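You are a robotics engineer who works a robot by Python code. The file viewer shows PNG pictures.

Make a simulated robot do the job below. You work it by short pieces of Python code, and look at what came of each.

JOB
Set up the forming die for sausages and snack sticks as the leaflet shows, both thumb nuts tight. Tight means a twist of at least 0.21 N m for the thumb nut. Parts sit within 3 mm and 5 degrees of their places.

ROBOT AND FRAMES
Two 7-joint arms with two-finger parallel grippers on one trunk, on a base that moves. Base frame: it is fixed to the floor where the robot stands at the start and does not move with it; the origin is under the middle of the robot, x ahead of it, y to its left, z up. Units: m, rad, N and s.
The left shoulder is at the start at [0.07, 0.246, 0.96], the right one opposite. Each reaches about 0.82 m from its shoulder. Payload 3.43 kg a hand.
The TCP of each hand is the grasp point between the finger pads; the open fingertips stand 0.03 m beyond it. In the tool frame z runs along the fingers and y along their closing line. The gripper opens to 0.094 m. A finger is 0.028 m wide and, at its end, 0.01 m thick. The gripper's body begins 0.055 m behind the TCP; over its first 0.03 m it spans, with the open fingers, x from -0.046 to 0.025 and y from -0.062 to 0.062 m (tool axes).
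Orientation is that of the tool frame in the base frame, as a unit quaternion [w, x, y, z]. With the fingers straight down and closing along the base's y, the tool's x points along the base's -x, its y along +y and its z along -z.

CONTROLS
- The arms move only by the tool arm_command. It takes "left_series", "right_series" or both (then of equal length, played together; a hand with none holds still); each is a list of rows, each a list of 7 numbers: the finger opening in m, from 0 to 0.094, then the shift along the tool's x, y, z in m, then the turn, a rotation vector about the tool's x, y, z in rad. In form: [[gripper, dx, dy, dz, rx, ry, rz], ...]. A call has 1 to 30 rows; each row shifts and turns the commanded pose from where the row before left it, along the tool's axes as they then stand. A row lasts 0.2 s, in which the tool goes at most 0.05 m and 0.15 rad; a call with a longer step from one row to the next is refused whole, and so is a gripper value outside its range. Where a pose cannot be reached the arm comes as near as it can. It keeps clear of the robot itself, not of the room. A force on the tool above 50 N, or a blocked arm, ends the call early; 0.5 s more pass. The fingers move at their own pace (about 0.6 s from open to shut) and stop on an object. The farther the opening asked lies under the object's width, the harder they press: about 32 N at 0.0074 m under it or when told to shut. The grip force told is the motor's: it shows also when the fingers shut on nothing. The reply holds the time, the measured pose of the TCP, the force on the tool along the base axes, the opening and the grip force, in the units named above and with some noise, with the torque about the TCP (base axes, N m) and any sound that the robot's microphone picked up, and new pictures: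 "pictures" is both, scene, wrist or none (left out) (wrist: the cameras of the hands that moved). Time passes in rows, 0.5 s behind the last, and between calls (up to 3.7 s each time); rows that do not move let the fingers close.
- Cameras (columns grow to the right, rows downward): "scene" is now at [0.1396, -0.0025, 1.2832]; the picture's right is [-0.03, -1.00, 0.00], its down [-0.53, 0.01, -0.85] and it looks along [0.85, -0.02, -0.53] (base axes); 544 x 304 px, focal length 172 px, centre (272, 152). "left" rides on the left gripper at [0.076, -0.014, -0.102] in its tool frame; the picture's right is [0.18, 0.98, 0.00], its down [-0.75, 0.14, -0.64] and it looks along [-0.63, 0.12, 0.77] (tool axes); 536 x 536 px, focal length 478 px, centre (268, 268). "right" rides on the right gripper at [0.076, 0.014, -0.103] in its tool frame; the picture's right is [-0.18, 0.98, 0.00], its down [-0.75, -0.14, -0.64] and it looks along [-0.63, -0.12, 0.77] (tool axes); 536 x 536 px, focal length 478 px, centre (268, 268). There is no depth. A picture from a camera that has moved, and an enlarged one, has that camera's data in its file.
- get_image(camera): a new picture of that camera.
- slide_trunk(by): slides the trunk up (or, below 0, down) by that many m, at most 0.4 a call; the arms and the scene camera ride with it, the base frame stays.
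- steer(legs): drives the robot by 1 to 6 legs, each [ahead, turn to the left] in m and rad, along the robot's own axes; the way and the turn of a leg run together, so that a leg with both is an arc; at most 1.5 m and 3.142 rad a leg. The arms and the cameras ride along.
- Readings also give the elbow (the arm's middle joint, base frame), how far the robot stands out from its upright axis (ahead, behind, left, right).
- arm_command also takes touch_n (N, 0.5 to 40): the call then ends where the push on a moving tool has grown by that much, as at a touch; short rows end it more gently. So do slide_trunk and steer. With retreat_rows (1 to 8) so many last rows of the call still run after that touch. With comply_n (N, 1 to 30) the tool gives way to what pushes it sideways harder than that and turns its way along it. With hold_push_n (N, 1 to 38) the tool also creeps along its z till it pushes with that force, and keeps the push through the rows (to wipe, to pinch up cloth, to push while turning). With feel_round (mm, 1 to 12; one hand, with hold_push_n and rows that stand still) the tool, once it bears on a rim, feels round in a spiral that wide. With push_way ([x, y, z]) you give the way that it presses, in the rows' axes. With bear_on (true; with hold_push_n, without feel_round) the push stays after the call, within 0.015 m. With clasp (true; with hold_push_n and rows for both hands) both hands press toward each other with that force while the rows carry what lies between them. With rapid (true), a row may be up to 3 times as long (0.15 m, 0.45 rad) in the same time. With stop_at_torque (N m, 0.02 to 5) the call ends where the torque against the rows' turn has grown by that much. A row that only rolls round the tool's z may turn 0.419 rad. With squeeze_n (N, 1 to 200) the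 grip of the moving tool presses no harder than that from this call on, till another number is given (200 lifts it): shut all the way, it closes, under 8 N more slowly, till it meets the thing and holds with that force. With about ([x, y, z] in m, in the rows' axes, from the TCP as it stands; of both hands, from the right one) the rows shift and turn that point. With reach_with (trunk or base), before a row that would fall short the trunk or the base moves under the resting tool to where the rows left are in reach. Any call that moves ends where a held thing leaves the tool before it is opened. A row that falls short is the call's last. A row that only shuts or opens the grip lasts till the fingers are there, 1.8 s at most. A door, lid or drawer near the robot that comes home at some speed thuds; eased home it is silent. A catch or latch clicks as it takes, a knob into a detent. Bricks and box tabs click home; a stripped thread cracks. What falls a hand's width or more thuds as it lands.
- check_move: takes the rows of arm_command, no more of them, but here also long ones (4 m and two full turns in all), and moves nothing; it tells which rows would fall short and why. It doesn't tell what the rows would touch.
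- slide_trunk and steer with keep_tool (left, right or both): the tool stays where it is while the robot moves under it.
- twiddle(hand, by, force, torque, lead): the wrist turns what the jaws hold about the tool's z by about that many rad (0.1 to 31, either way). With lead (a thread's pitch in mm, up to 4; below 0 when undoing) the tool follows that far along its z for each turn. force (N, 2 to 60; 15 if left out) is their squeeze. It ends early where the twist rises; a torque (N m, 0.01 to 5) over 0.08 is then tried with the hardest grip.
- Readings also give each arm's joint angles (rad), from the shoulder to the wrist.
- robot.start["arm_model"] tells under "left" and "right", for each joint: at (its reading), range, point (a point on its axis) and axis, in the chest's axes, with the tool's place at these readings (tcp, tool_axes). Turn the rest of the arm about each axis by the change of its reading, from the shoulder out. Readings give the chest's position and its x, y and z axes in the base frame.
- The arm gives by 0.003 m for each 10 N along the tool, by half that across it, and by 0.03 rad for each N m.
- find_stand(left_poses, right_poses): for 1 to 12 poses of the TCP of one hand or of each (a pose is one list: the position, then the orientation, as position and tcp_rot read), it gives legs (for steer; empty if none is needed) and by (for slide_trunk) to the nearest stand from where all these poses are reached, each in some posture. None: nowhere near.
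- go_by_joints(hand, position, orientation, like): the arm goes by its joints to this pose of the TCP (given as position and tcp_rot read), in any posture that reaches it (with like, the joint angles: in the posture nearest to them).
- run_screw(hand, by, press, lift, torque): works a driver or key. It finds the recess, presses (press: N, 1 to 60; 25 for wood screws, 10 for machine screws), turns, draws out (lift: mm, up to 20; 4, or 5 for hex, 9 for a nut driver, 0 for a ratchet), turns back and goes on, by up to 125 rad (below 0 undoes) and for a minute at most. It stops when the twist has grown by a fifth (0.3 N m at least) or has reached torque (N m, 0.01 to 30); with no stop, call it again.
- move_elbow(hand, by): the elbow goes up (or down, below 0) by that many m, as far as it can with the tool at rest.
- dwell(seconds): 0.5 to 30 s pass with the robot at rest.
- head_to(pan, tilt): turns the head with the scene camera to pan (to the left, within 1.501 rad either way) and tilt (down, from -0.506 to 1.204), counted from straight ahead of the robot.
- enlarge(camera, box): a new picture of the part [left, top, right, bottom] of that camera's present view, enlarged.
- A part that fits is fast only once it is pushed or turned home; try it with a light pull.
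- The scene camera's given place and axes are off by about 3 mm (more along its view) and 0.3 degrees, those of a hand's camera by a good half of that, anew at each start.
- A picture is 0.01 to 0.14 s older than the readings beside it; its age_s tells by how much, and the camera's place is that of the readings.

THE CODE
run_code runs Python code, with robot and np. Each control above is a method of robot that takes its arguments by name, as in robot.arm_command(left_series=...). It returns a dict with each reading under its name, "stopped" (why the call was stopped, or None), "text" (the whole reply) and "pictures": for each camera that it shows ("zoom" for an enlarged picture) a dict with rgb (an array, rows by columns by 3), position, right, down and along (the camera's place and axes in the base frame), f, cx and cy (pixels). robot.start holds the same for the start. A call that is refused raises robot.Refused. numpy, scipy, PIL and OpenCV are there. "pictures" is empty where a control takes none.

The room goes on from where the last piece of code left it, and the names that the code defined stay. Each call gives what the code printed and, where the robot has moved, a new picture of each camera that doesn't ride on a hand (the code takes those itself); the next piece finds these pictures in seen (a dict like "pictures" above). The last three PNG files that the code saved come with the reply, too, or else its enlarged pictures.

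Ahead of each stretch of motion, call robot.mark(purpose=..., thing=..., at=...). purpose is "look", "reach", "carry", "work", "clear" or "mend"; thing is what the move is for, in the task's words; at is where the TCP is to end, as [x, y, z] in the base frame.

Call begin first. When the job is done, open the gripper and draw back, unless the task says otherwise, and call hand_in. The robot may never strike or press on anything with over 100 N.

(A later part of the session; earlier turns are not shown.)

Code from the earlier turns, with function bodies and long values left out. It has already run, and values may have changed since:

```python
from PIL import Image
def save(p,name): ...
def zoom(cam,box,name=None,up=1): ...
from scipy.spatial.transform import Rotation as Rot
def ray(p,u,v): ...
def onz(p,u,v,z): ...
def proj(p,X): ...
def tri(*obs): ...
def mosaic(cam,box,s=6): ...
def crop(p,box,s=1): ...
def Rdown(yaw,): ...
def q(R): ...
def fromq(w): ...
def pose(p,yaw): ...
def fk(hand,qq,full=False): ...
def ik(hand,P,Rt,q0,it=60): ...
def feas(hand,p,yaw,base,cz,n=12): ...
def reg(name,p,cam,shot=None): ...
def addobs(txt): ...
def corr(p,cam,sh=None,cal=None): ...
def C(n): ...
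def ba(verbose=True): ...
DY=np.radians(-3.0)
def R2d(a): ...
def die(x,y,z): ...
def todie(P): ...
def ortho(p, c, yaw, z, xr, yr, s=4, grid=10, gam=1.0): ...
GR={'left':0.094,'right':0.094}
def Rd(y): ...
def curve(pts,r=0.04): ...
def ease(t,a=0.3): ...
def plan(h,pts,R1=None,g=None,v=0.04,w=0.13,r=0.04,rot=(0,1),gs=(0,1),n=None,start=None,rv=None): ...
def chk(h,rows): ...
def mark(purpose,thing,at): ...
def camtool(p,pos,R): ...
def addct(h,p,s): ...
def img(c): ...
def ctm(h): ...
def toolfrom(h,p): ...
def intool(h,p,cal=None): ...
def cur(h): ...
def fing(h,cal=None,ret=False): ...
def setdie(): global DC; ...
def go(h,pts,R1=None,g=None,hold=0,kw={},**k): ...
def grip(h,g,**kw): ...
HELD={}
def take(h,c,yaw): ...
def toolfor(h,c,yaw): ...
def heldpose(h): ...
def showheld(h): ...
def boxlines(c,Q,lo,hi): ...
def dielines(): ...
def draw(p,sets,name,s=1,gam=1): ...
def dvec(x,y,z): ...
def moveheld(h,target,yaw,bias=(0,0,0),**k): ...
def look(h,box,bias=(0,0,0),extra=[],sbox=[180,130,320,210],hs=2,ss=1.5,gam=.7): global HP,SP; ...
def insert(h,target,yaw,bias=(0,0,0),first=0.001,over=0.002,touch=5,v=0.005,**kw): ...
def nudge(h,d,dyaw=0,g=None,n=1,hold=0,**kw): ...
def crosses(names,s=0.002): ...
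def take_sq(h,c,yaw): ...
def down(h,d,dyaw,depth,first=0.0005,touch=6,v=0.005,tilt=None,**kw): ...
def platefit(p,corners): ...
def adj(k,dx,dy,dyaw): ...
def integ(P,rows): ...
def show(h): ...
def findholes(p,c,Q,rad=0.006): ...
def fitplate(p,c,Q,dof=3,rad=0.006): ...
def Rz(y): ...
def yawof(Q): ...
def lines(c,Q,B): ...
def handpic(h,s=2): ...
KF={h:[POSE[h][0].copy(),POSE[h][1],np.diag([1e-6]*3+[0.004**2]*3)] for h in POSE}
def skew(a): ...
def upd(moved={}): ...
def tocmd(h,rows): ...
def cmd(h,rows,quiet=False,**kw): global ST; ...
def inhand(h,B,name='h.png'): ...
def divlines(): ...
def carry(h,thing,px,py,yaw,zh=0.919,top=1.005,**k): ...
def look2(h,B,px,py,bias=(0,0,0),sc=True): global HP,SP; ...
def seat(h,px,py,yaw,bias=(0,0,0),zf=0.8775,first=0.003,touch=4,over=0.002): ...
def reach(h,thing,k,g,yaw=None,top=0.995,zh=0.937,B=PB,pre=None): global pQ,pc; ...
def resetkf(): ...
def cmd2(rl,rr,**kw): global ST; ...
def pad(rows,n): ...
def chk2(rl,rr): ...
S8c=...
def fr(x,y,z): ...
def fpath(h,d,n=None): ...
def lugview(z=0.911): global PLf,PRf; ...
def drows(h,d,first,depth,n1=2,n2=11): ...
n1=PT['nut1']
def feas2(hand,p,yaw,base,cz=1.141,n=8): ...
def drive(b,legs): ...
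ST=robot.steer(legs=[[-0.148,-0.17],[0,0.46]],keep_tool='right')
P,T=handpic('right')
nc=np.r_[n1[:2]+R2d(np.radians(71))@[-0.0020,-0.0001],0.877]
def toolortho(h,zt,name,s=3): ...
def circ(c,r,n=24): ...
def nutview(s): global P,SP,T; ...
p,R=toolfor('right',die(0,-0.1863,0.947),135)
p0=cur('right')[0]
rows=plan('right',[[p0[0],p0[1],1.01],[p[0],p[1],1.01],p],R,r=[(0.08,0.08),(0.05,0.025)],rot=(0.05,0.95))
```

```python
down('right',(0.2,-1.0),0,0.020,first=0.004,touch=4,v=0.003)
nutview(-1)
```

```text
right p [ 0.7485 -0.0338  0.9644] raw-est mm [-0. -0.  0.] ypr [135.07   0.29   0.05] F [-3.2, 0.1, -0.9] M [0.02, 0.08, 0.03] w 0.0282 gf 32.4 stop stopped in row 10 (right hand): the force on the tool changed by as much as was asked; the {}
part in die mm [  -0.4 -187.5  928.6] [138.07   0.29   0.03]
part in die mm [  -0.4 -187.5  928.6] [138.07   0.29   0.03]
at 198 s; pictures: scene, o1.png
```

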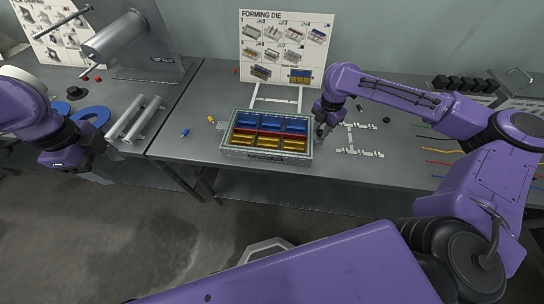

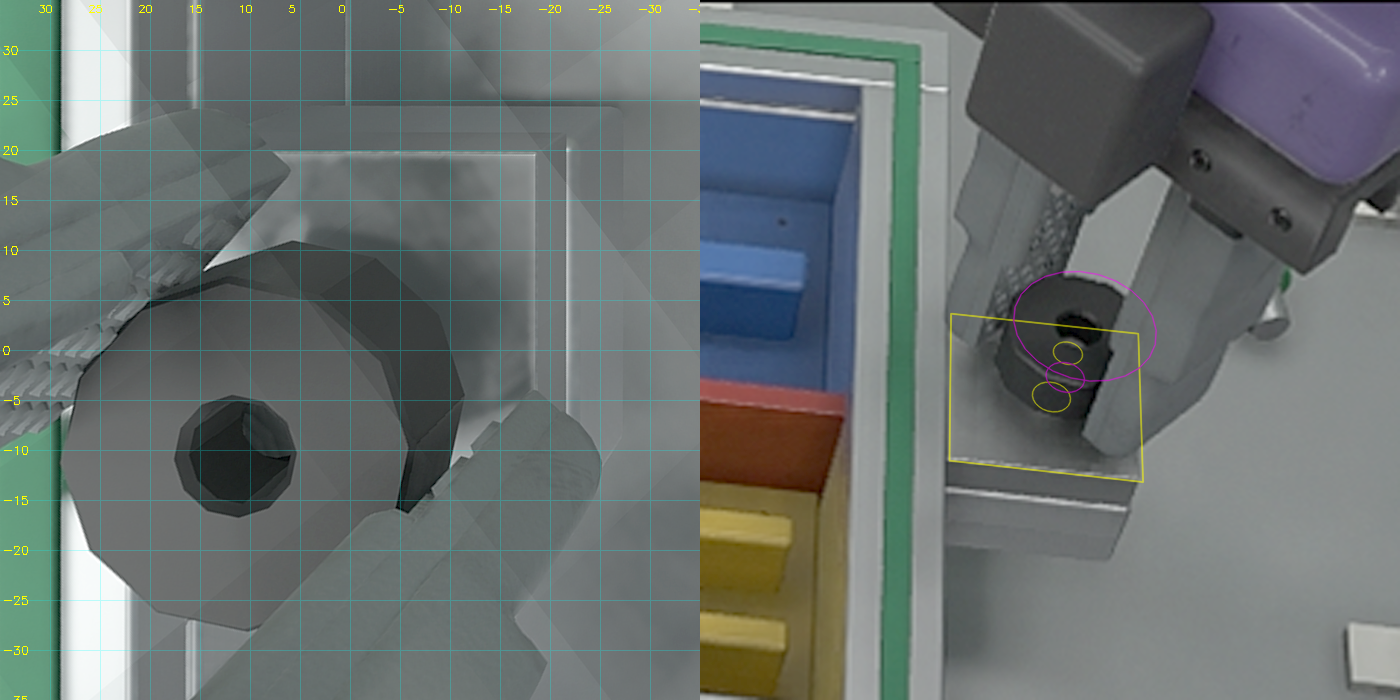

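```python
mark('work','first thumb nut',cur('right')[0]-[0,0,0.007])
d=cur('right')[1].inv().apply(dvec(-0.5,0,0)).tolist()
rows=[[0.015]+d+[0,0,0],[0.015]+[0]*6]+[[0.015,0,0,0,0,0,0.14]]*24
cmd('right',rows,hold_push_n=4,about=[-0.0016,0.0002,0.0],stop_at_torque=0.15);showheld('right')
print(ST['right_joint angles'],[v for k,v in ST.items() if 'allow' in k])
toolortho('right',0.0188,'h.png');nutview(-1)
```

```text
right p [ 0.7468 -0.0321  0.9634] raw-est mm [-0.5  0.7 -0.4] ypr [-57.15   0.1    0.19] F [-1.7, 1.3, 3.7] M [-0.02, 0.07, 0.07] w 0.0282 gf 32.4 stop  {}
part in die mm [   0.5 -187.8  927.6] [-54.15   0.11   0.18]
[2.25, 1.122, 0.834, 2.0, -0.873, -1.623, 2.587] [[1.92, -5.76]]
part in die mm [   0.5 -187.8  927.6] [-54.15   0.11   0.18]
at 204 s; pictures: scene, h.png, o1.png
```

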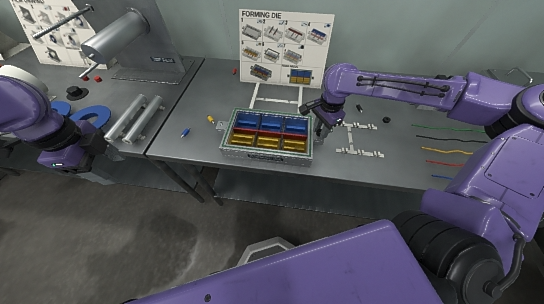

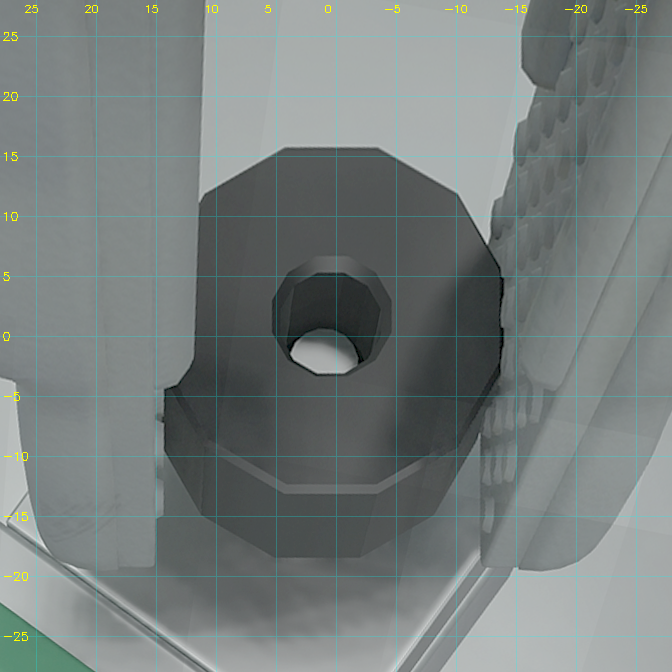

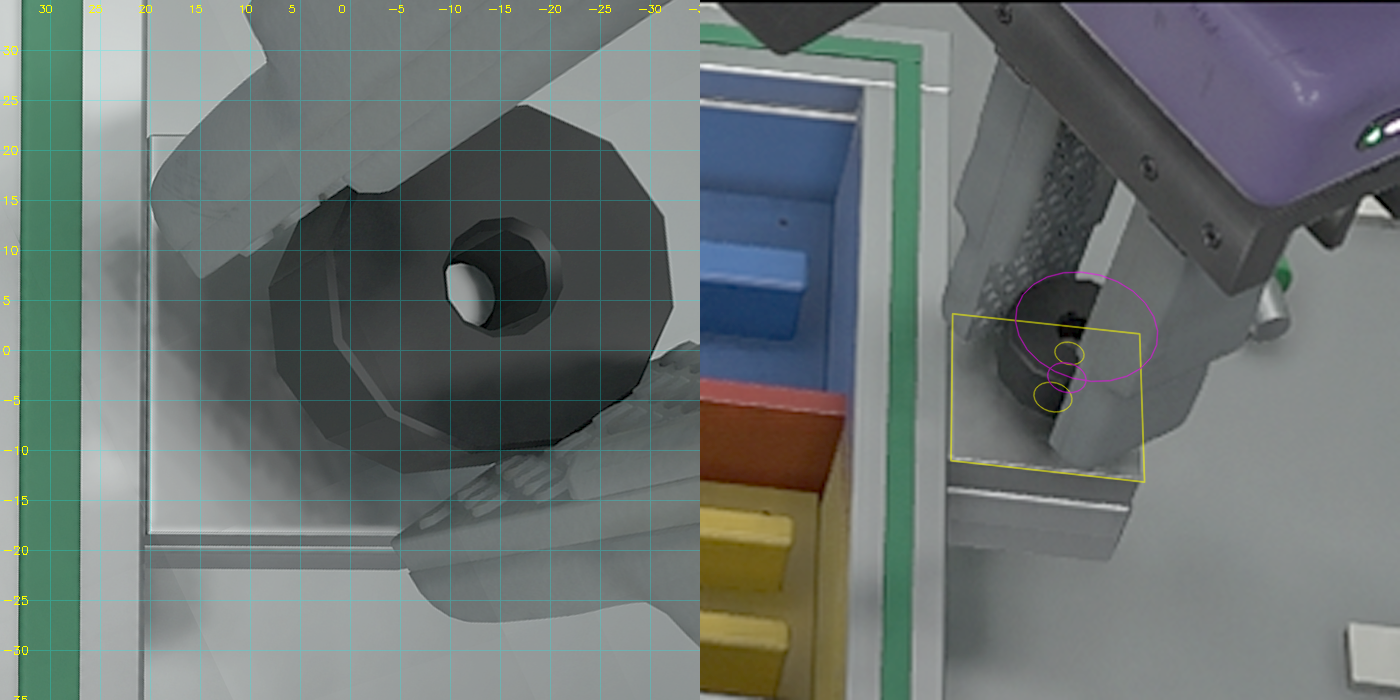

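```python
R0=cur('right')[1];d=np.array([-0.0016,0.0002,0])+R0.inv().apply([-0.00025,0.0002,0])
rows=[[0.038]+[0]*6,[0.038]+d.tolist()+[0,0,-0.118]]
rows=tocmd('right',rows)+[[0.038,0,0,0,0,0,-2.5/7]]*7
def raw(h,rows,**kw):
    global ST
    ST=robot.arm_command(**{h+'_series':rows},**kw);GR[h]=rows[-1][0];upd({h:rows});show(h)
raw('right',rows)
toolortho('right',0.0188,'h.png');
```

```text
right p [ 0.7483 -0.0328  0.9619] raw-est mm [ 0.1  0.2 -0.5] ypr [92.8   0.38  0.05] F [0.6, -0.2, 0.4] M [-0.02, 0.01, 0.01] w 0.0382 gf 0.1 stop  {}
at 207 s; pictures: scene, h.png
```

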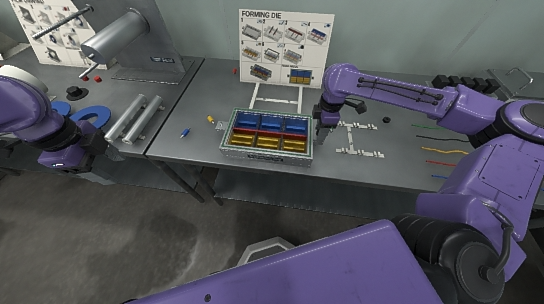

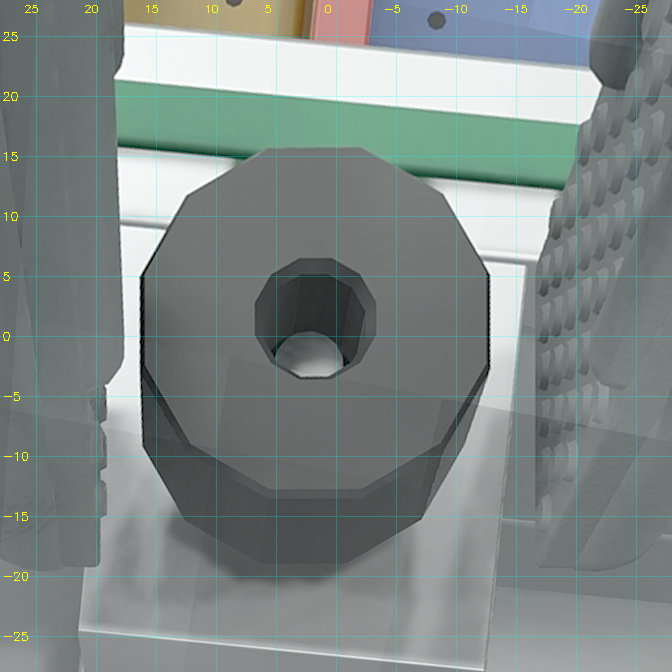

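```python
raw('right',[[0.038,-0.0005,0.0013,-0.0006,0,0,0]])
def tw(h,**k):
    global ST
    ST=robot.twiddle(hand=h,**k)
    print('\n'.join(l for l in ST['text'].splitlines() if not l.startswith(('left','trunk','robot x','stands','chest','head','right_elbow','right_tcp'))))
    GR[h]=ST[h+'_width'];KF[h][2]=np.eye(6);upd();show(h)
tw('right',by=12.5,force=15,lead=1.25,torque=0.32)
toolortho('right',0.0188,'h.png');
```

```text
right p [ 0.7477 -0.0325  0.9615] raw-est mm [ 0.3  0.1 -0.6] ypr [92.72  0.41  0.06] F [0.1, -0.1, -0.9] M [0.03, 0.02, 0.0] w 0.0382 gf 0.0 stop  {}
clock: 238.0
right_position: [0.7472, -0.0319, 0.9583]
right_force: [0.0, 0.8, 0.0]
right_mean force: [0.27, -0.14, -0.08]
right_moment: [0.0, 0.0, -0.05]
right_width: 0.0443
right_grip_force: 0.0
right_joint angles: [2.683, 0.051, -0.122, 1.99, 0.248, -0.82, 1.876]
fingers rolled: 12.497
strokes: 5
right p [ 0.7486 -0.0323  0.9592] raw-est mm [ 0.  0. -0.] ypr [-83.78   0.9    0.48] F [0.0, 0.8, 0.0] M [0.0, 0.0, -0.05] w 0.0443 gf 0.0 stop  {'right_mean force': [0.27, -0.14, -0.08], 'fingers rolled': 12.497, 'strokes': 5}
at 238 s; pictures: scene, h.png
```

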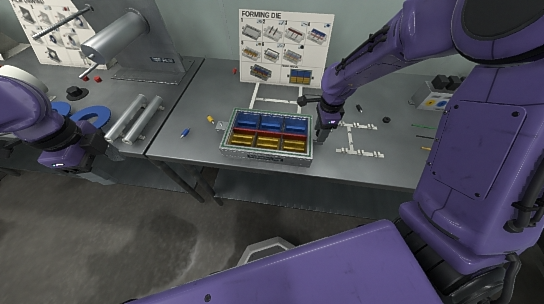

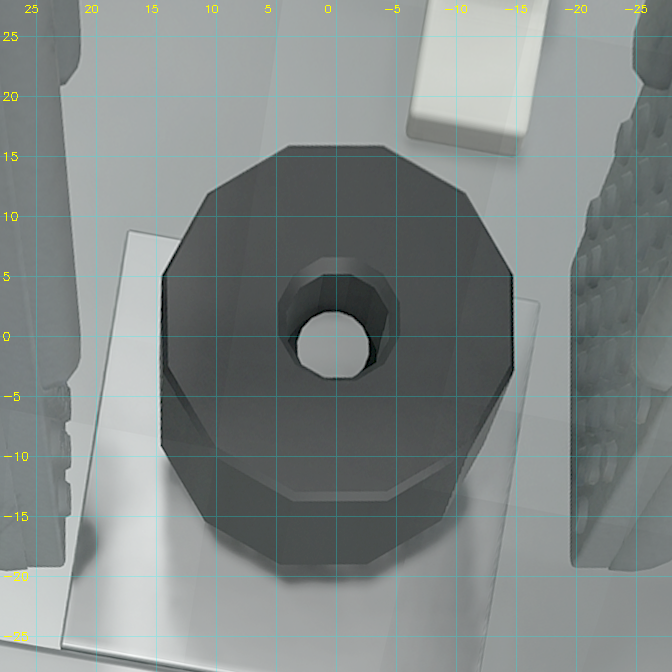

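```python
def level(h,dz=0.0,dxy=(0,0),f=0.8):
    p,R=cur(h);y=(R*Rd(0).inv()).as_euler('zyx',degrees=True)[0]
    R1=Rot.from_rotvec(f*(Rd(y)*R.inv()).as_rotvec())*R
    c=p+R.apply([dxy[0],dxy[1],0.024]);go(h,[c-R1.apply([0,0,0.024])+[0,0,dz]],R1,n=1)
level('right',0.0015)
tw('right',by=25,force=15,lead=1.25,torque=0.32)
toolortho('right',0.0188,'h.png');
```

```text
right p [ 0.7465 -0.0313  0.9607] raw-est mm [-0.6  0.3  0. ] ypr [-83.98  -0.04   0.13] F [-0.3, -0.1, -0.6] M [0.04, 0.02, 0.02] w 0.0443 gf 0.1 stop  {}
clock: 270.7
right_position: [0.747, -0.0319, 0.957]
right_force: [0.9, 0.9, -1.3]
right_mean force: [0.23, -0.1, 0.5]
right_moment: [-0.03, -0.01, -0.01]
right_width: 0.0443
right_grip_force: 0.0
right_joint angles: [2.697, 0.236, -0.026, 1.997, -0.08, -0.829, 1.257]
fingers rolled: 9.547
strokes: 5
stopped: the twist at the wrist rose to the torque asked for
right p [ 0.7486 -0.0319  0.9578] raw-est mm [ 0. -0. -0.] ypr [-33.22   0.47   0.35] F [0.9, 0.9, -1.3] M [-0.03, -0.01, -0.01] w 0.0443 gf 0.0 stop the twist at the wrist rose to the torque asked for {'right_mean force': [0.23, -0.1, 0.5], 'fingers rolled': 9.547, 'strokes': 5}
at 271 s; pictures: scene, h.png
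```

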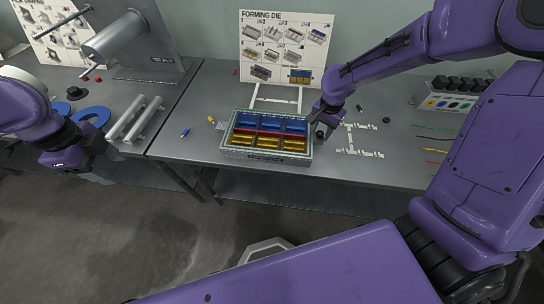

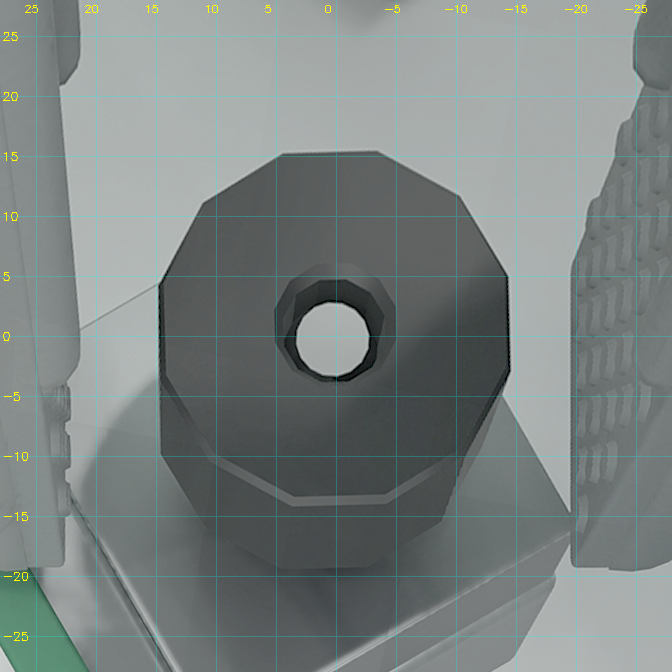

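```python
n2c=np.array([0.9018,-0.3447,0.877]);p0=cur('right')[0]
rows=plan('right',[[p0[0],p0[1],1.01],[n2c[0],n2c[1],1.0],[n2c[0],n2c[1],0.925]],Rd(47),g=0.05,r=[(0.03,0.04),(0.1,0.05)],rot=(0.1,0.97),gs=(0.2,0.8))
t=robot.check_move(right_series=rows+[[0.04,0,0,0.03,0,0,0]])['text'];print(t);assert 'every row is in reach' in t
mark('reach','second thumb nut',[n2c[0],n2c[1],0.896])
cmd('right',rows+[[0.05]+[0]*6]);print(ST['right_joint angles'],ST['right_elbow'])
P,T=handpic('right')
Image.fromarray(ortho(P,n2c,np.radians(47),0.877,[-28,28],[-28,28],12,grid=5,gam=.5)).save('o1.png')
S11=mosaic('scene',[200,95,350,175]);draw(corr(S11,'scene'),[(circ(die(0,-.1863,0.939),.0147),(255,0,255))],'s.png',1.8,gam=.7);
```

```text
every row is in reach
right p [ 0.9016 -0.3462  0.9241] raw-est mm [-0.2 -0.5 -0.2] ypr [47.31  0.24 -0.07] F [0.6, 1.1, 0.3] M [0.02, 0.01, 0.0] w 0.0505 gf 0.0 stop  {}
[2.243, 1.005, 0.18, 0.97, -0.38, -1.417, -0.508] [0.5864, -0.2949, 1.2191]
at 275 s; pictures: scene, o1.png, s.png
```

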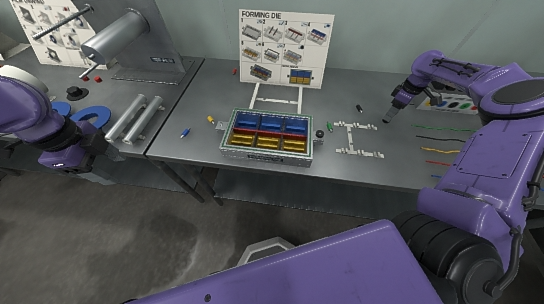

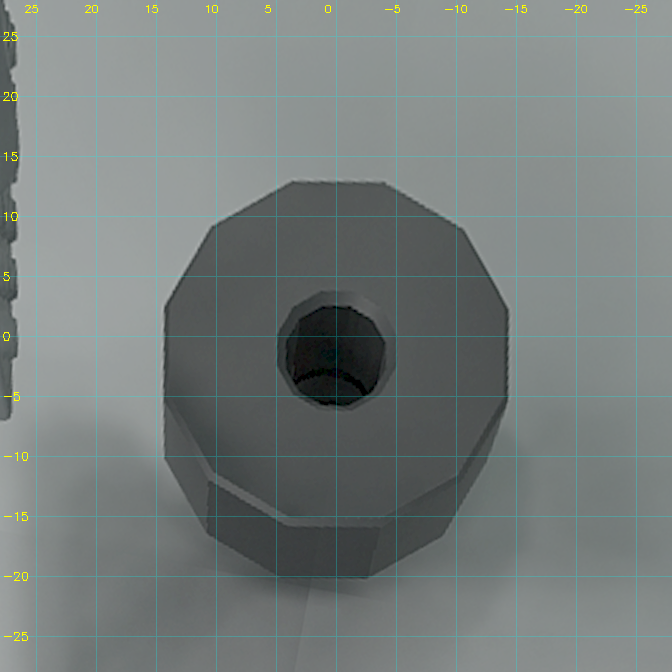

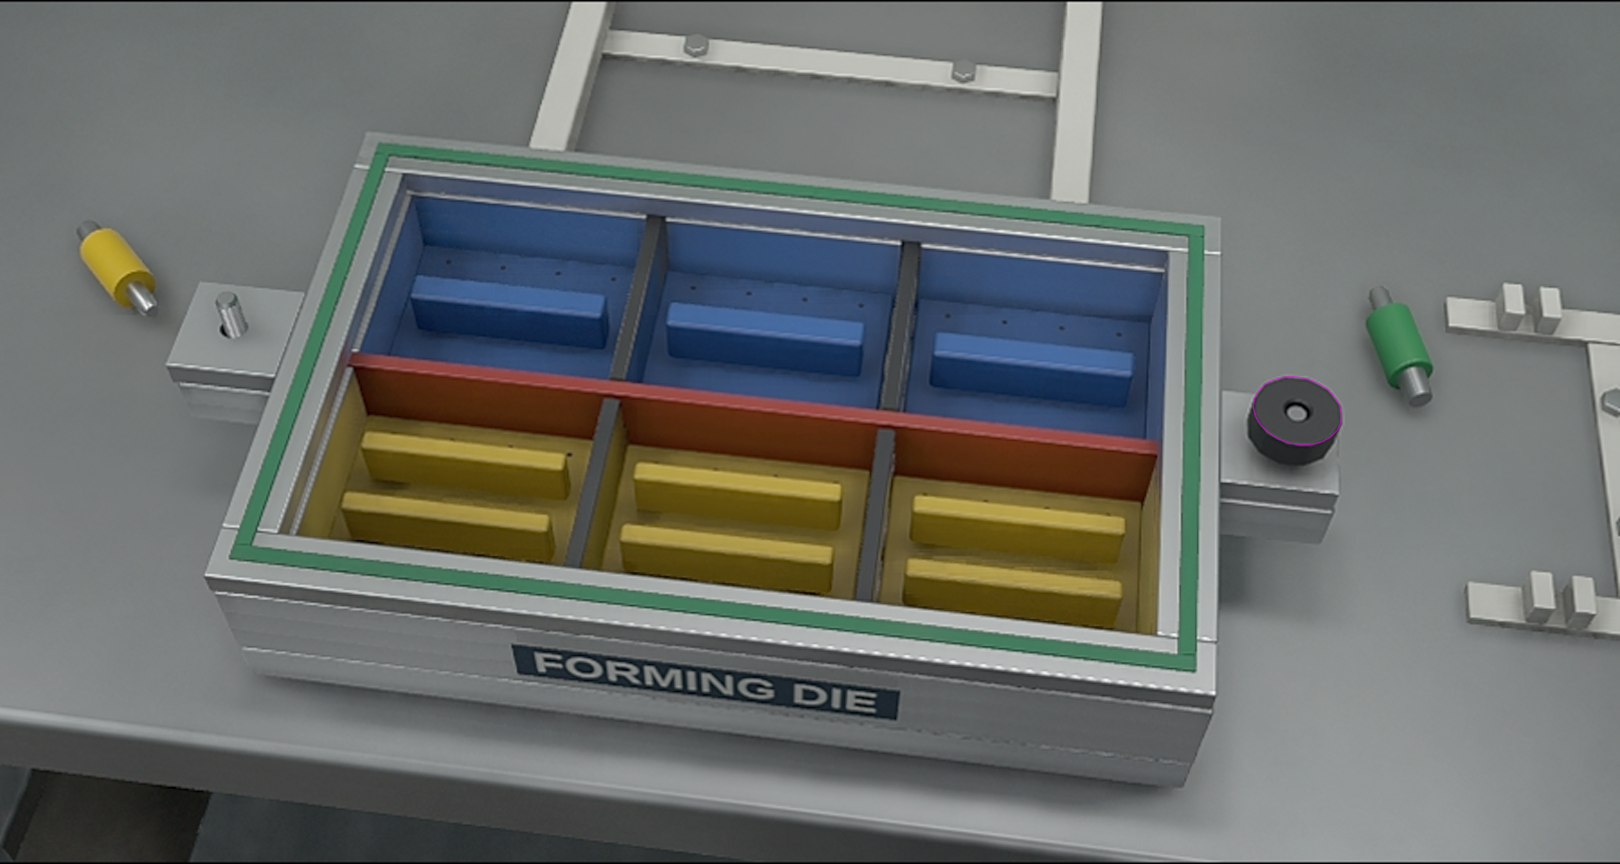

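```python
nc=np.r_[n2c[:2]+R2d(np.radians(47))@[-0.0012,-0.0002],0.877]
go('right',[[nc[0],nc[1],0.8958]],Rd(46.8),g=0.038,v=0.012)
grip('right',0.015)
toolortho('right',0.0188,'o1.png');
HELD['right']=(np.array([0,0,0.0188+0.0175]),Rd(0).inv())
p,R=toolfor('right',die(0,0.1863,0.947),135);p0=cur('right')[0]
rows=plan('right',[[p0[0],p0[1],1.015],[p[0],p[1],1.015],p],R,r=[(0.08,0.08),(0.06,0.025)],rot=(0.05,0.95),v=0.045);print(len(rows));chk('right',rows+[[0.015,0,0,0.026,0,0,0],[0.015,0,0,0,0,0,3.1]])
```

```text
right p [ 0.8991 -0.3445  0.896 ] raw-est mm [-0.9  0.4 -0. ] ypr [46.49 -0.16  0.04] F [-0.1, 0.3, -0.6] M [0.0, -0.01, 0.0] w 0.0395 gf 0.0 stop  {}
right p [ 0.899  -0.3445  0.8959] raw-est mm [-0.5  0.2 -0. ] ypr [46.47 -0.17  0.05] F [-0.3, -0.4, 0.7] M [0.0, 0.0, 0.02] w 0.028 gf 32.6 stop  {'right_mean force': [-0.13, -0.02, -0.22]}
26
every row is in reach
at 277 s; pictures: scene, o1.png
```

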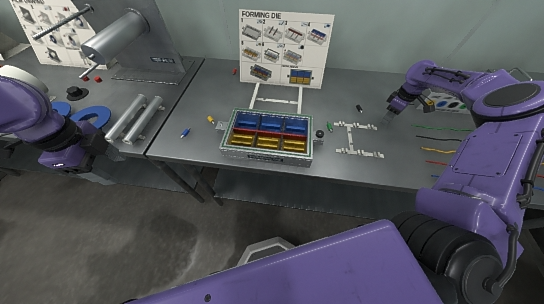

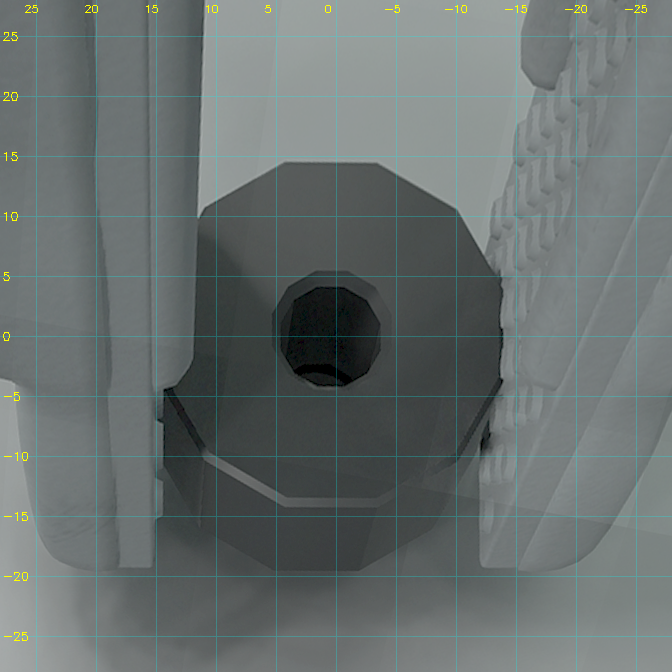

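```python
HELD['right']=(np.array([-0.0005,0.0003,0.0188+0.0175]),Rd(0).inv())
mark('carry','second thumb nut',p-[0,0,0.02])
cmd('right',rows+[[0.015]+[0]*6]);print(ST['right_joint angles'],[v for k,v in ST.items() if 'allow' in k])
nutview(1)
```

```text
right p [0.7655 0.3406 0.9834] raw-est mm [-0.3  0.3  0.1] ypr [135.29  -0.22  -0.16] F [-0.1, 0.0, -0.5] M [0.0, 0.03, 0.04] w 0.028 gf 31.7 stop  {}
[1.895, -0.255, 0.836, 0.653, -0.222, -1.669, -0.794] [[2.793, -2.443]]
part in die mm [ -1.9 186.4 947.1] [138.29  -0.22  -0.15]
at 283 s; pictures: scene, o1.png
```

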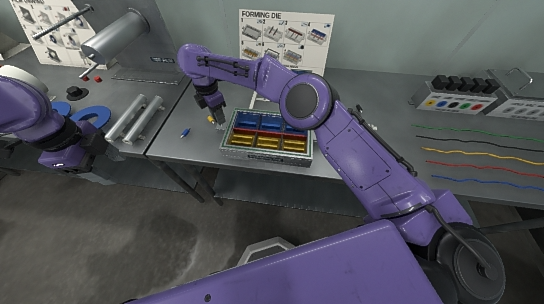

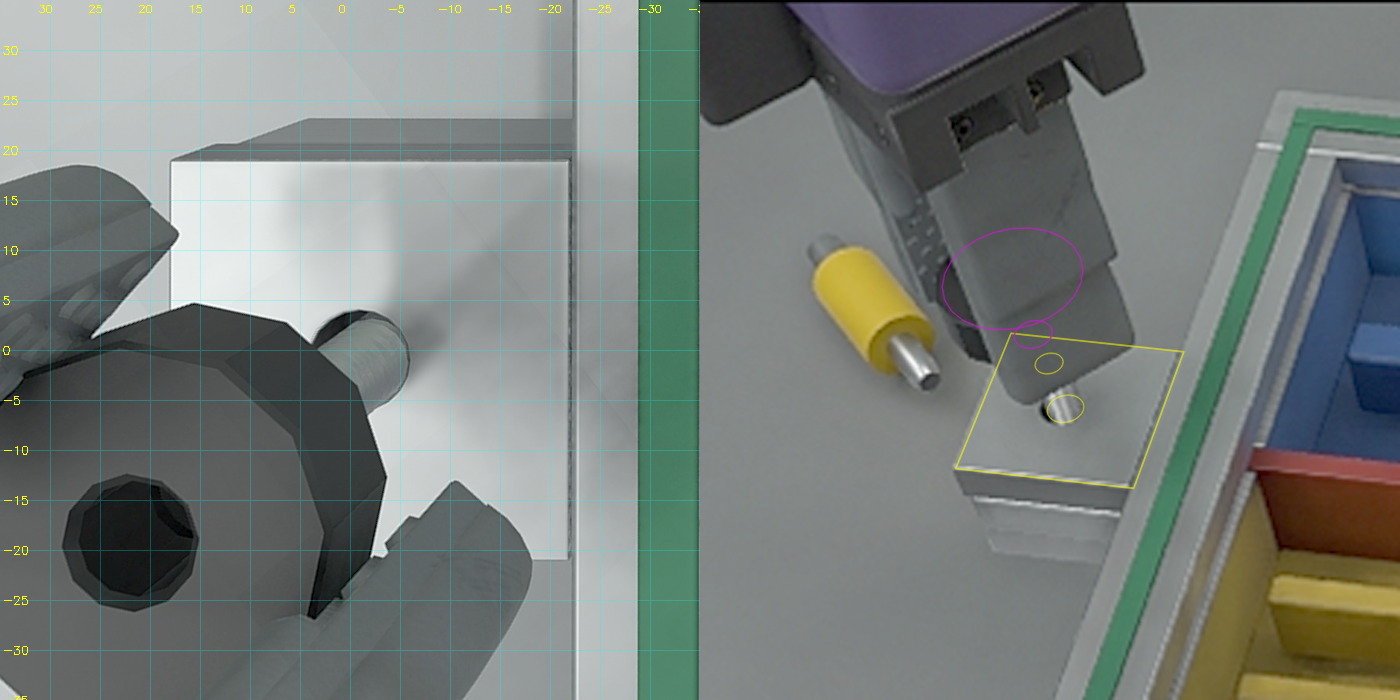

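```python
down('right',(0.8,-1.9),0,0.0205,first=0.004,touch=4,v=0.003,tilt=(0.1,0.15))
nutview(1);print(ST['right_joint angles'],[v for k,v in ST.items() if 'allow' in k])
chk('right',[[0.015,0,0,0,0,0,0.14]]*24)
```

```text
right p [0.7685 0.3391 0.9641] raw-est mm [0. 0. 0.] ypr [135.16  -0.05  -0.04] F [0.1, -2.0, -1.7] M [0.07, -0.1, -0.05] w 0.028 gf 31.5 stop stopped in row 10 (right hand): the force on the tool changed by as much as was asked; the {}
part in die mm [  1.1 185.1 927.8] [138.16  -0.05  -0.04]
part in die mm [  1.1 185.1 927.8] [138.16  -0.05  -0.04]
[1.871, -0.25, 0.819, 0.668, -0.241, -1.623, -0.813] [[2.443, -2.443]]
every row is in reach
at 286 s; pictures: scene, o1.png
```

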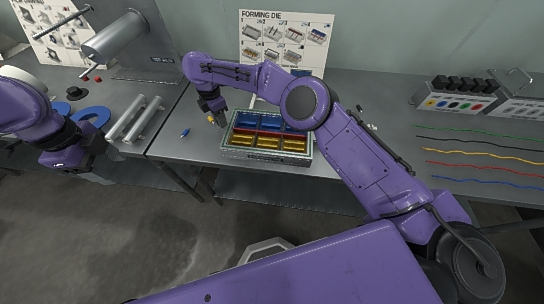

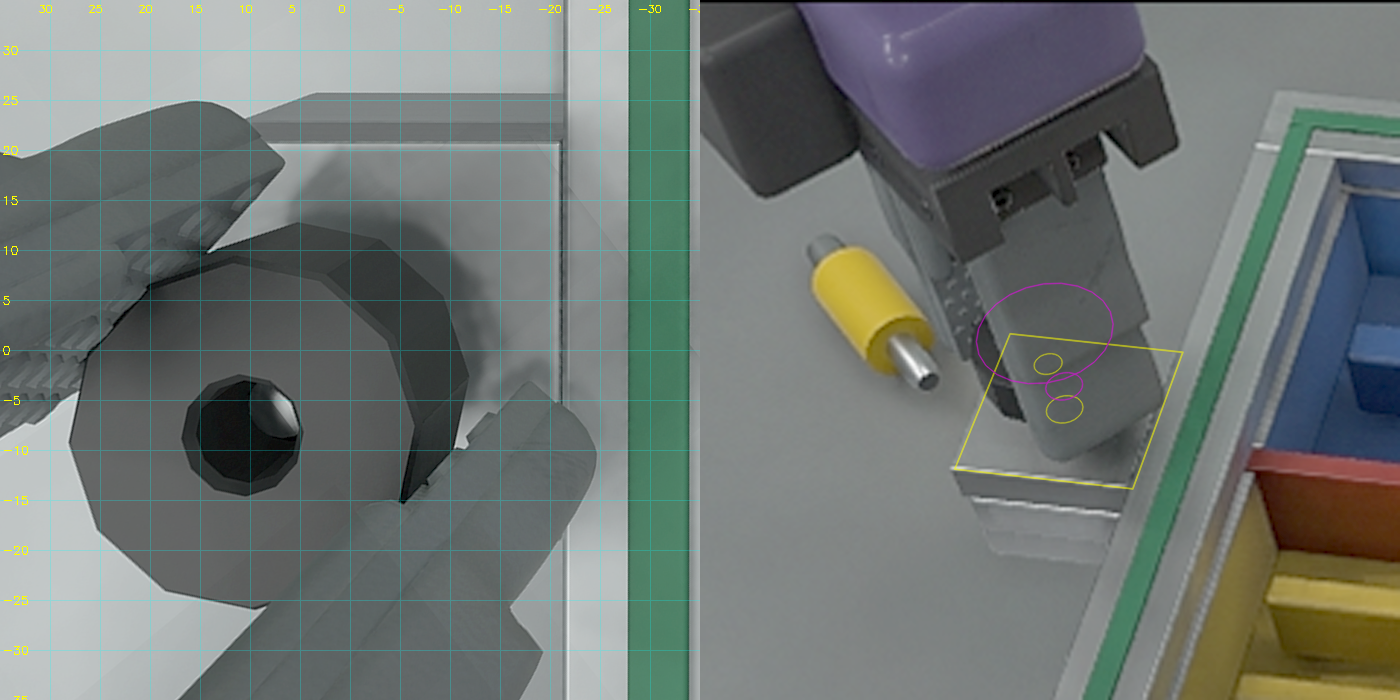

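```python
mark('work','second thumb nut',cur('right')[0]-[0,0,0.006])
d=cur('right')[1].inv().apply(dvec(0,-0.3,0)).tolist()
rows=[[0.015]+d+[0,0,0],[0.015]+[0]*6]+[[0.015,0,0,0,0,0,0.14]]*16
cmd('right',rows,hold_push_n=4,about=[-0.0003,0.0,0.0],stop_at_torque=0.2);showheld('right')
print(ST['right_joint angles'],[v for k,v in ST.items() if 'allow' in k])
toolortho('right',0.0188,'h.png');
```

```text
right p [0.7668 0.339  0.9641] raw-est mm [-0.8  0.1 -0. ] ypr [ 6.87 -0.    0.01] F [0.7, -0.1, 4.2] M [-0.04, 0.05, 0.06] w 0.028 gf 31.7 stop  {}
part in die mm [  0.4 185.2 927.8] [ 9.87 -0.    0.01]
[1.97, -0.379, 0.419, 0.674, 0.194, -1.531, 1.262] [[0.0, -4.538]]
at 290 s; pictures: scene, h.png
```

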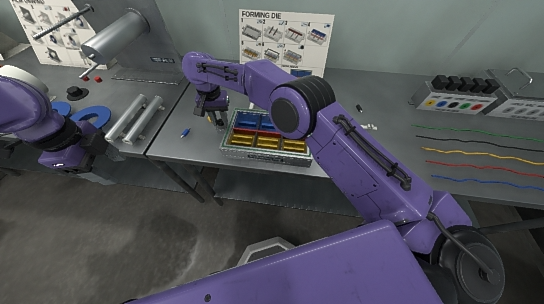

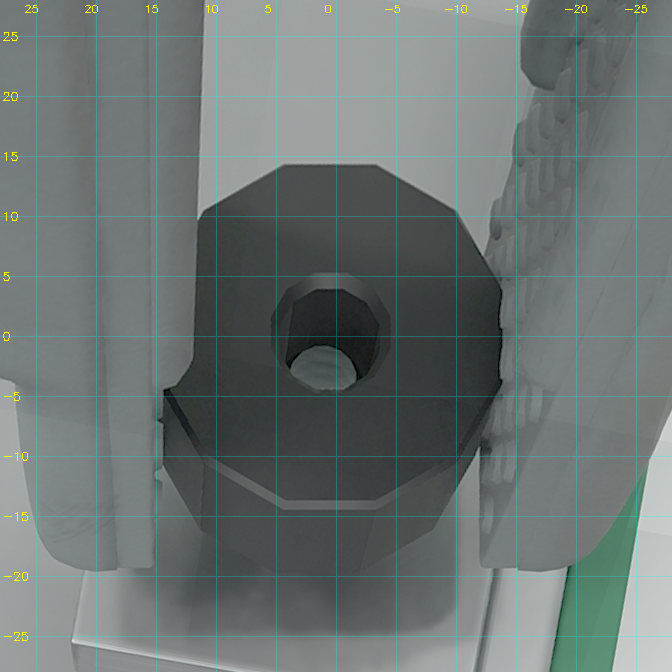

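```python
raw('right',[[0.015,0,0,-0.001,0,0,0]])
tw('right',by=12.5,force=15,lead=1.25,torque=0.32)
toolortho('right',0.0188,'h.png');
```

```text
right p [0.7666 0.339  0.9644] raw-est mm [-0.6  0.1 -0.4] ypr [ 6.82 -0.01  0.02] F [3.0, 2.7, 0.0] M [0.01, 0.06, 0.04] w 0.028 gf 32.0 stop  {}
clock: 329.6
right_position: [0.7672, 0.3397, 0.9621]
right_force: [0.3, -0.2, 0.7]
right_mean force: [-0.17, -0.17, -0.23]
right_moment: [-0.03, -0.01, -0.01]
right_width: 0.0444
right_grip_force: 0.0
right_joint angles: [1.888, -0.262, 0.763, 0.686, -0.204, -1.58, -1.819]
fingers rolled: 12.497
strokes: 7
right p [0.7681 0.3395 0.9612] raw-est mm [ 0.  0. -0.] ypr [-168.49   -0.6    -0.05] F [0.3, -0.2, 0.7] M [-0.03, -0.01, -0.01] w 0.0444 gf 0.0 stop  {'right_mean force': [-0.17, -0.17, -0.23], 'fingers rolled': 12.497, 'strokes': 7}
at 330 s; pictures: scene, h.png
```

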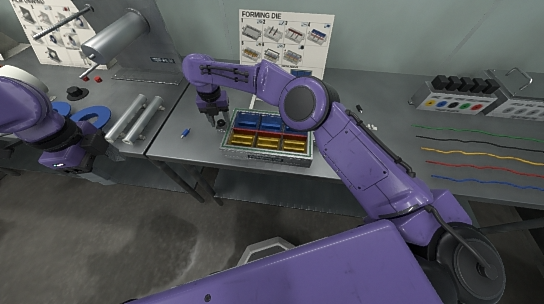

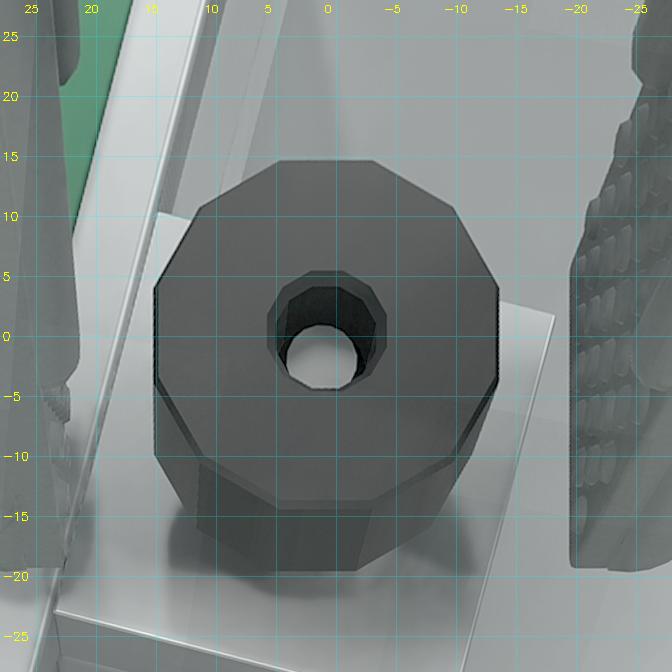

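```python
tw('right',by=22,force=15,lead=1.25,torque=0.32)
toolortho('right',0.0188,'h.png');
```

```text
clock: 376.9
right_position: [0.7676, 0.3402, 0.9563]
right_force: [-0.3, -0.3, 0.0]
right_mean force: [-0.13, 0.42, -0.24]
right_moment: [-0.03, -0.01, -0.01]
right_width: 0.0442
right_grip_force: 0.0
right_joint angles: [1.941, -0.375, 0.445, 0.653, 0.15, -1.539, -0.543]
fingers rolled: 10.472
strokes: 11
stopped: the twist at the wrist rose to the torque asked for
right p [0.7665 0.3399 0.9564] raw-est mm [-0.  0. -0.] ypr [111.44  -0.01  -0.49] F [-0.3, -0.3, 0.0] M [-0.03, -0.01, -0.01] w 0.0442 gf 0.0 stop the twist at the wrist rose to the torque asked for {'right_mean force': [-0.13, 0.42, -0.24], 'fingers rolled': 10.472, 'strokes': 11}
at 377 s; pictures: scene, h.png
```

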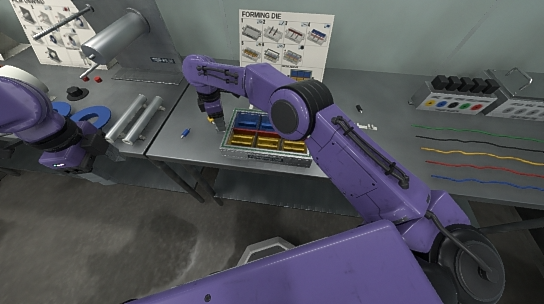

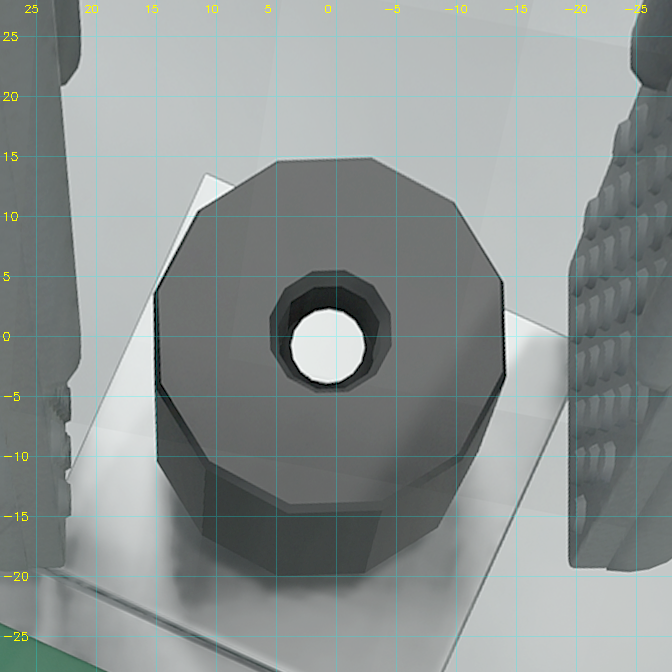

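```python
p0=cur('right')[0];end=[0.60,-0.10,1.10]
rows=plan('right',[[p0[0],p0[1],1.04],end],Rd(80),g=0.094,r=[(0.04,0.08)],rot=(0.15,1),gs=(0.12,0.6))
t=robot.check_move(right_series=rows)['text'];print(t);assert 'every row is in reach' in t
mark('clear','second thumb nut',end)
cmd('right',rows)
S12=corr(mosaic('scene',[200,95,350,175]),'scene')
draw(S12,[(circ(die(0,-.1863,0.939),.0147)+circ(die(0,.1863,0.939),.0147),(255,0,255))],'s.png',1.8,gam=.7)
for px in (0.0437,-0.0437):
    for py in (0.0985,0,-0.0985):
        fitplate(S8c,die(px,py,0.8785),Rz(87),rad=0.004)
save(mosaic('scene',[150,5,480,200],4),'all.png')
```

```text
every row is in reach
right p [ 0.6016 -0.1015  1.0994] raw-est mm [ 0.1 -0.3 -0.1] ypr [80.09  0.29  0.13] F [-0.2, 0.4, 0.2] M [-0.02, 0.02, -0.01] w 0.0942 gf 0.0 stop  {}
holes [0, 2, 4, 6] shift mm [ 0.1 -0.3  0. ] rot deg [-0.   -0.   -0.09] rms px 0.08
holes [0, 2, 4, 6] shift mm [ 0.7 -0.1  0. ] rot deg [-0.   -0.   -0.11] rms px 0.12
holes [0, 2, 4, 6] shift mm [-0.8  0.7 -0. ] rot deg [-0.    0.   -0.17] rms px 0.14
holes [0, 2, 4, 6] shift mm [ 0.3 -0.3  0. ] rot deg [-0.   -0.   -0.14] rms px 0.14
holes [0, 2, 4, 6] shift mm [-0.1 -0.4  0. ] rot deg [-0.   -0.    0.29] rms px 0.15
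holes [0, 2, 4, 6] shift mm [-0.4  0.3  0. ] rot deg [-0.    0.    0.25] rms px 0.13
at 382 s; pictures: scene, s.png, all.png
```

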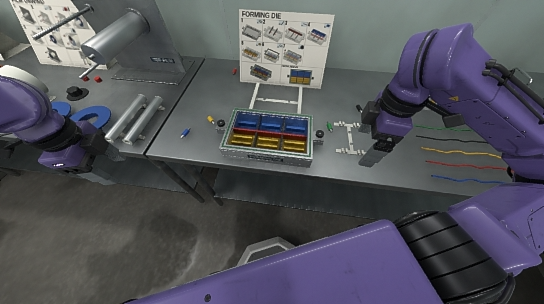

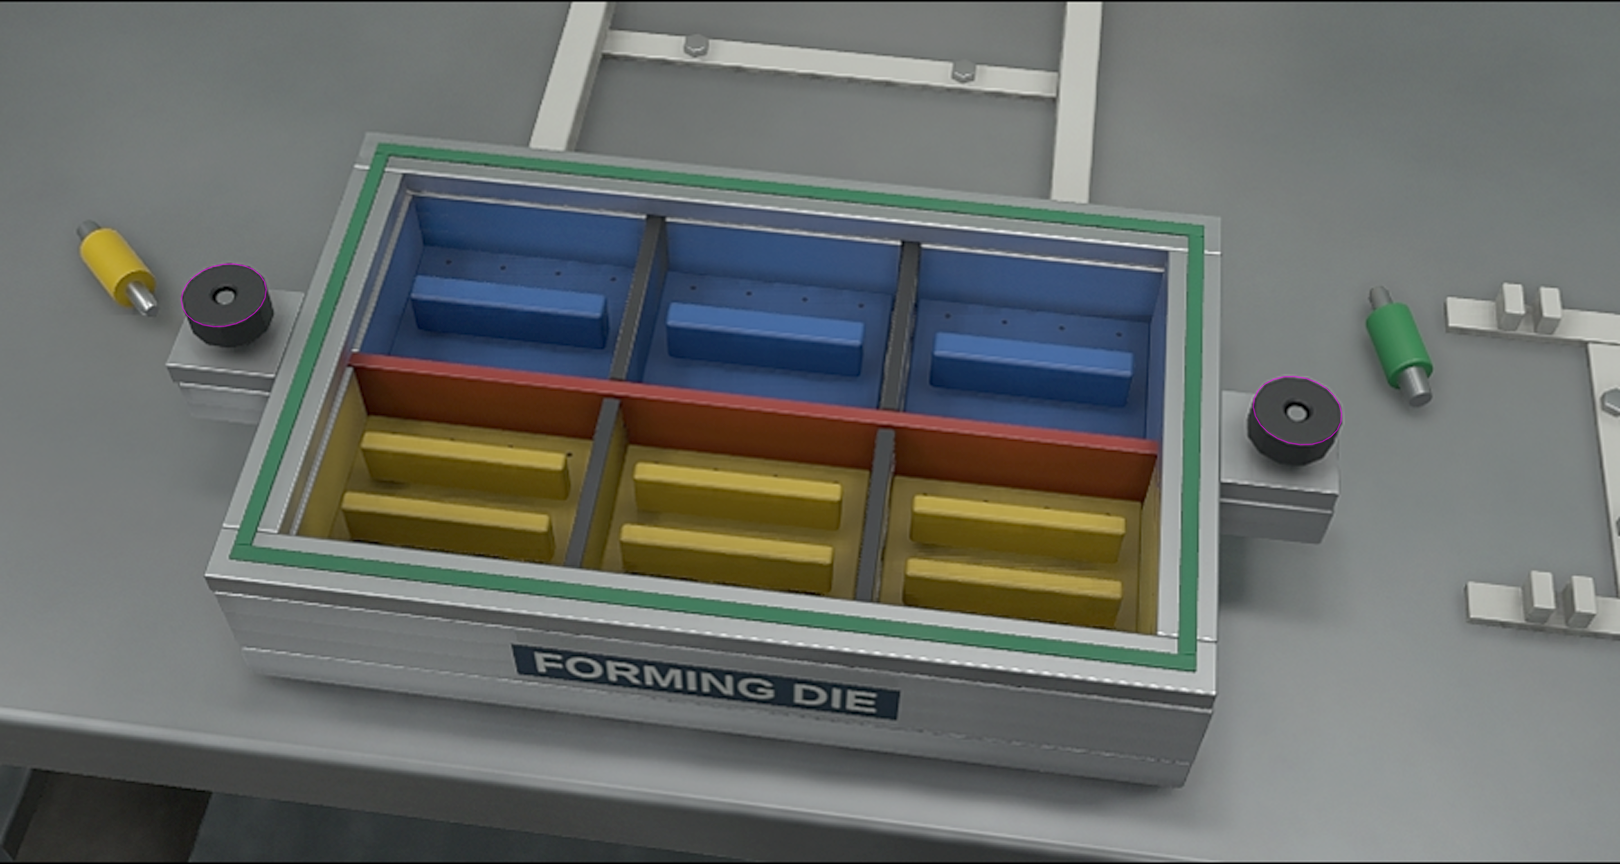

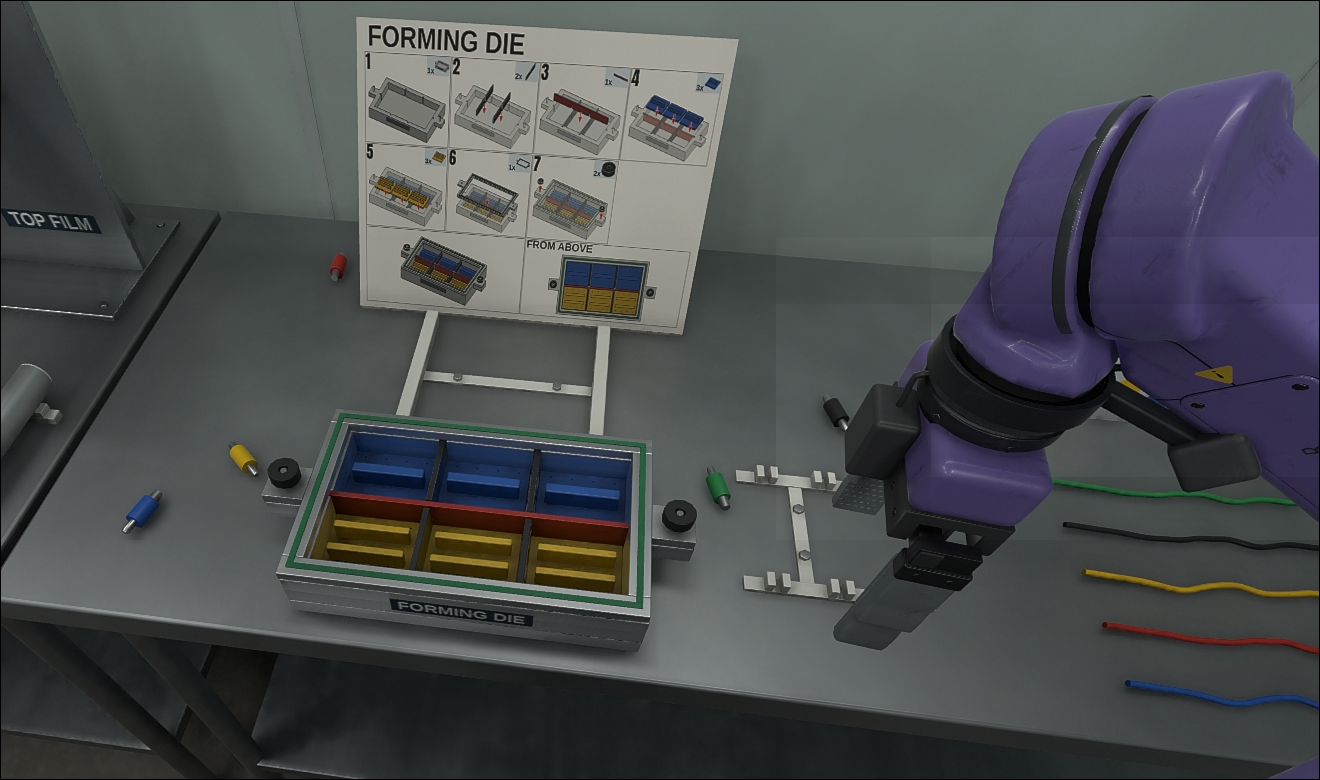

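Request:
hand_in()

```text
Handed in.
```

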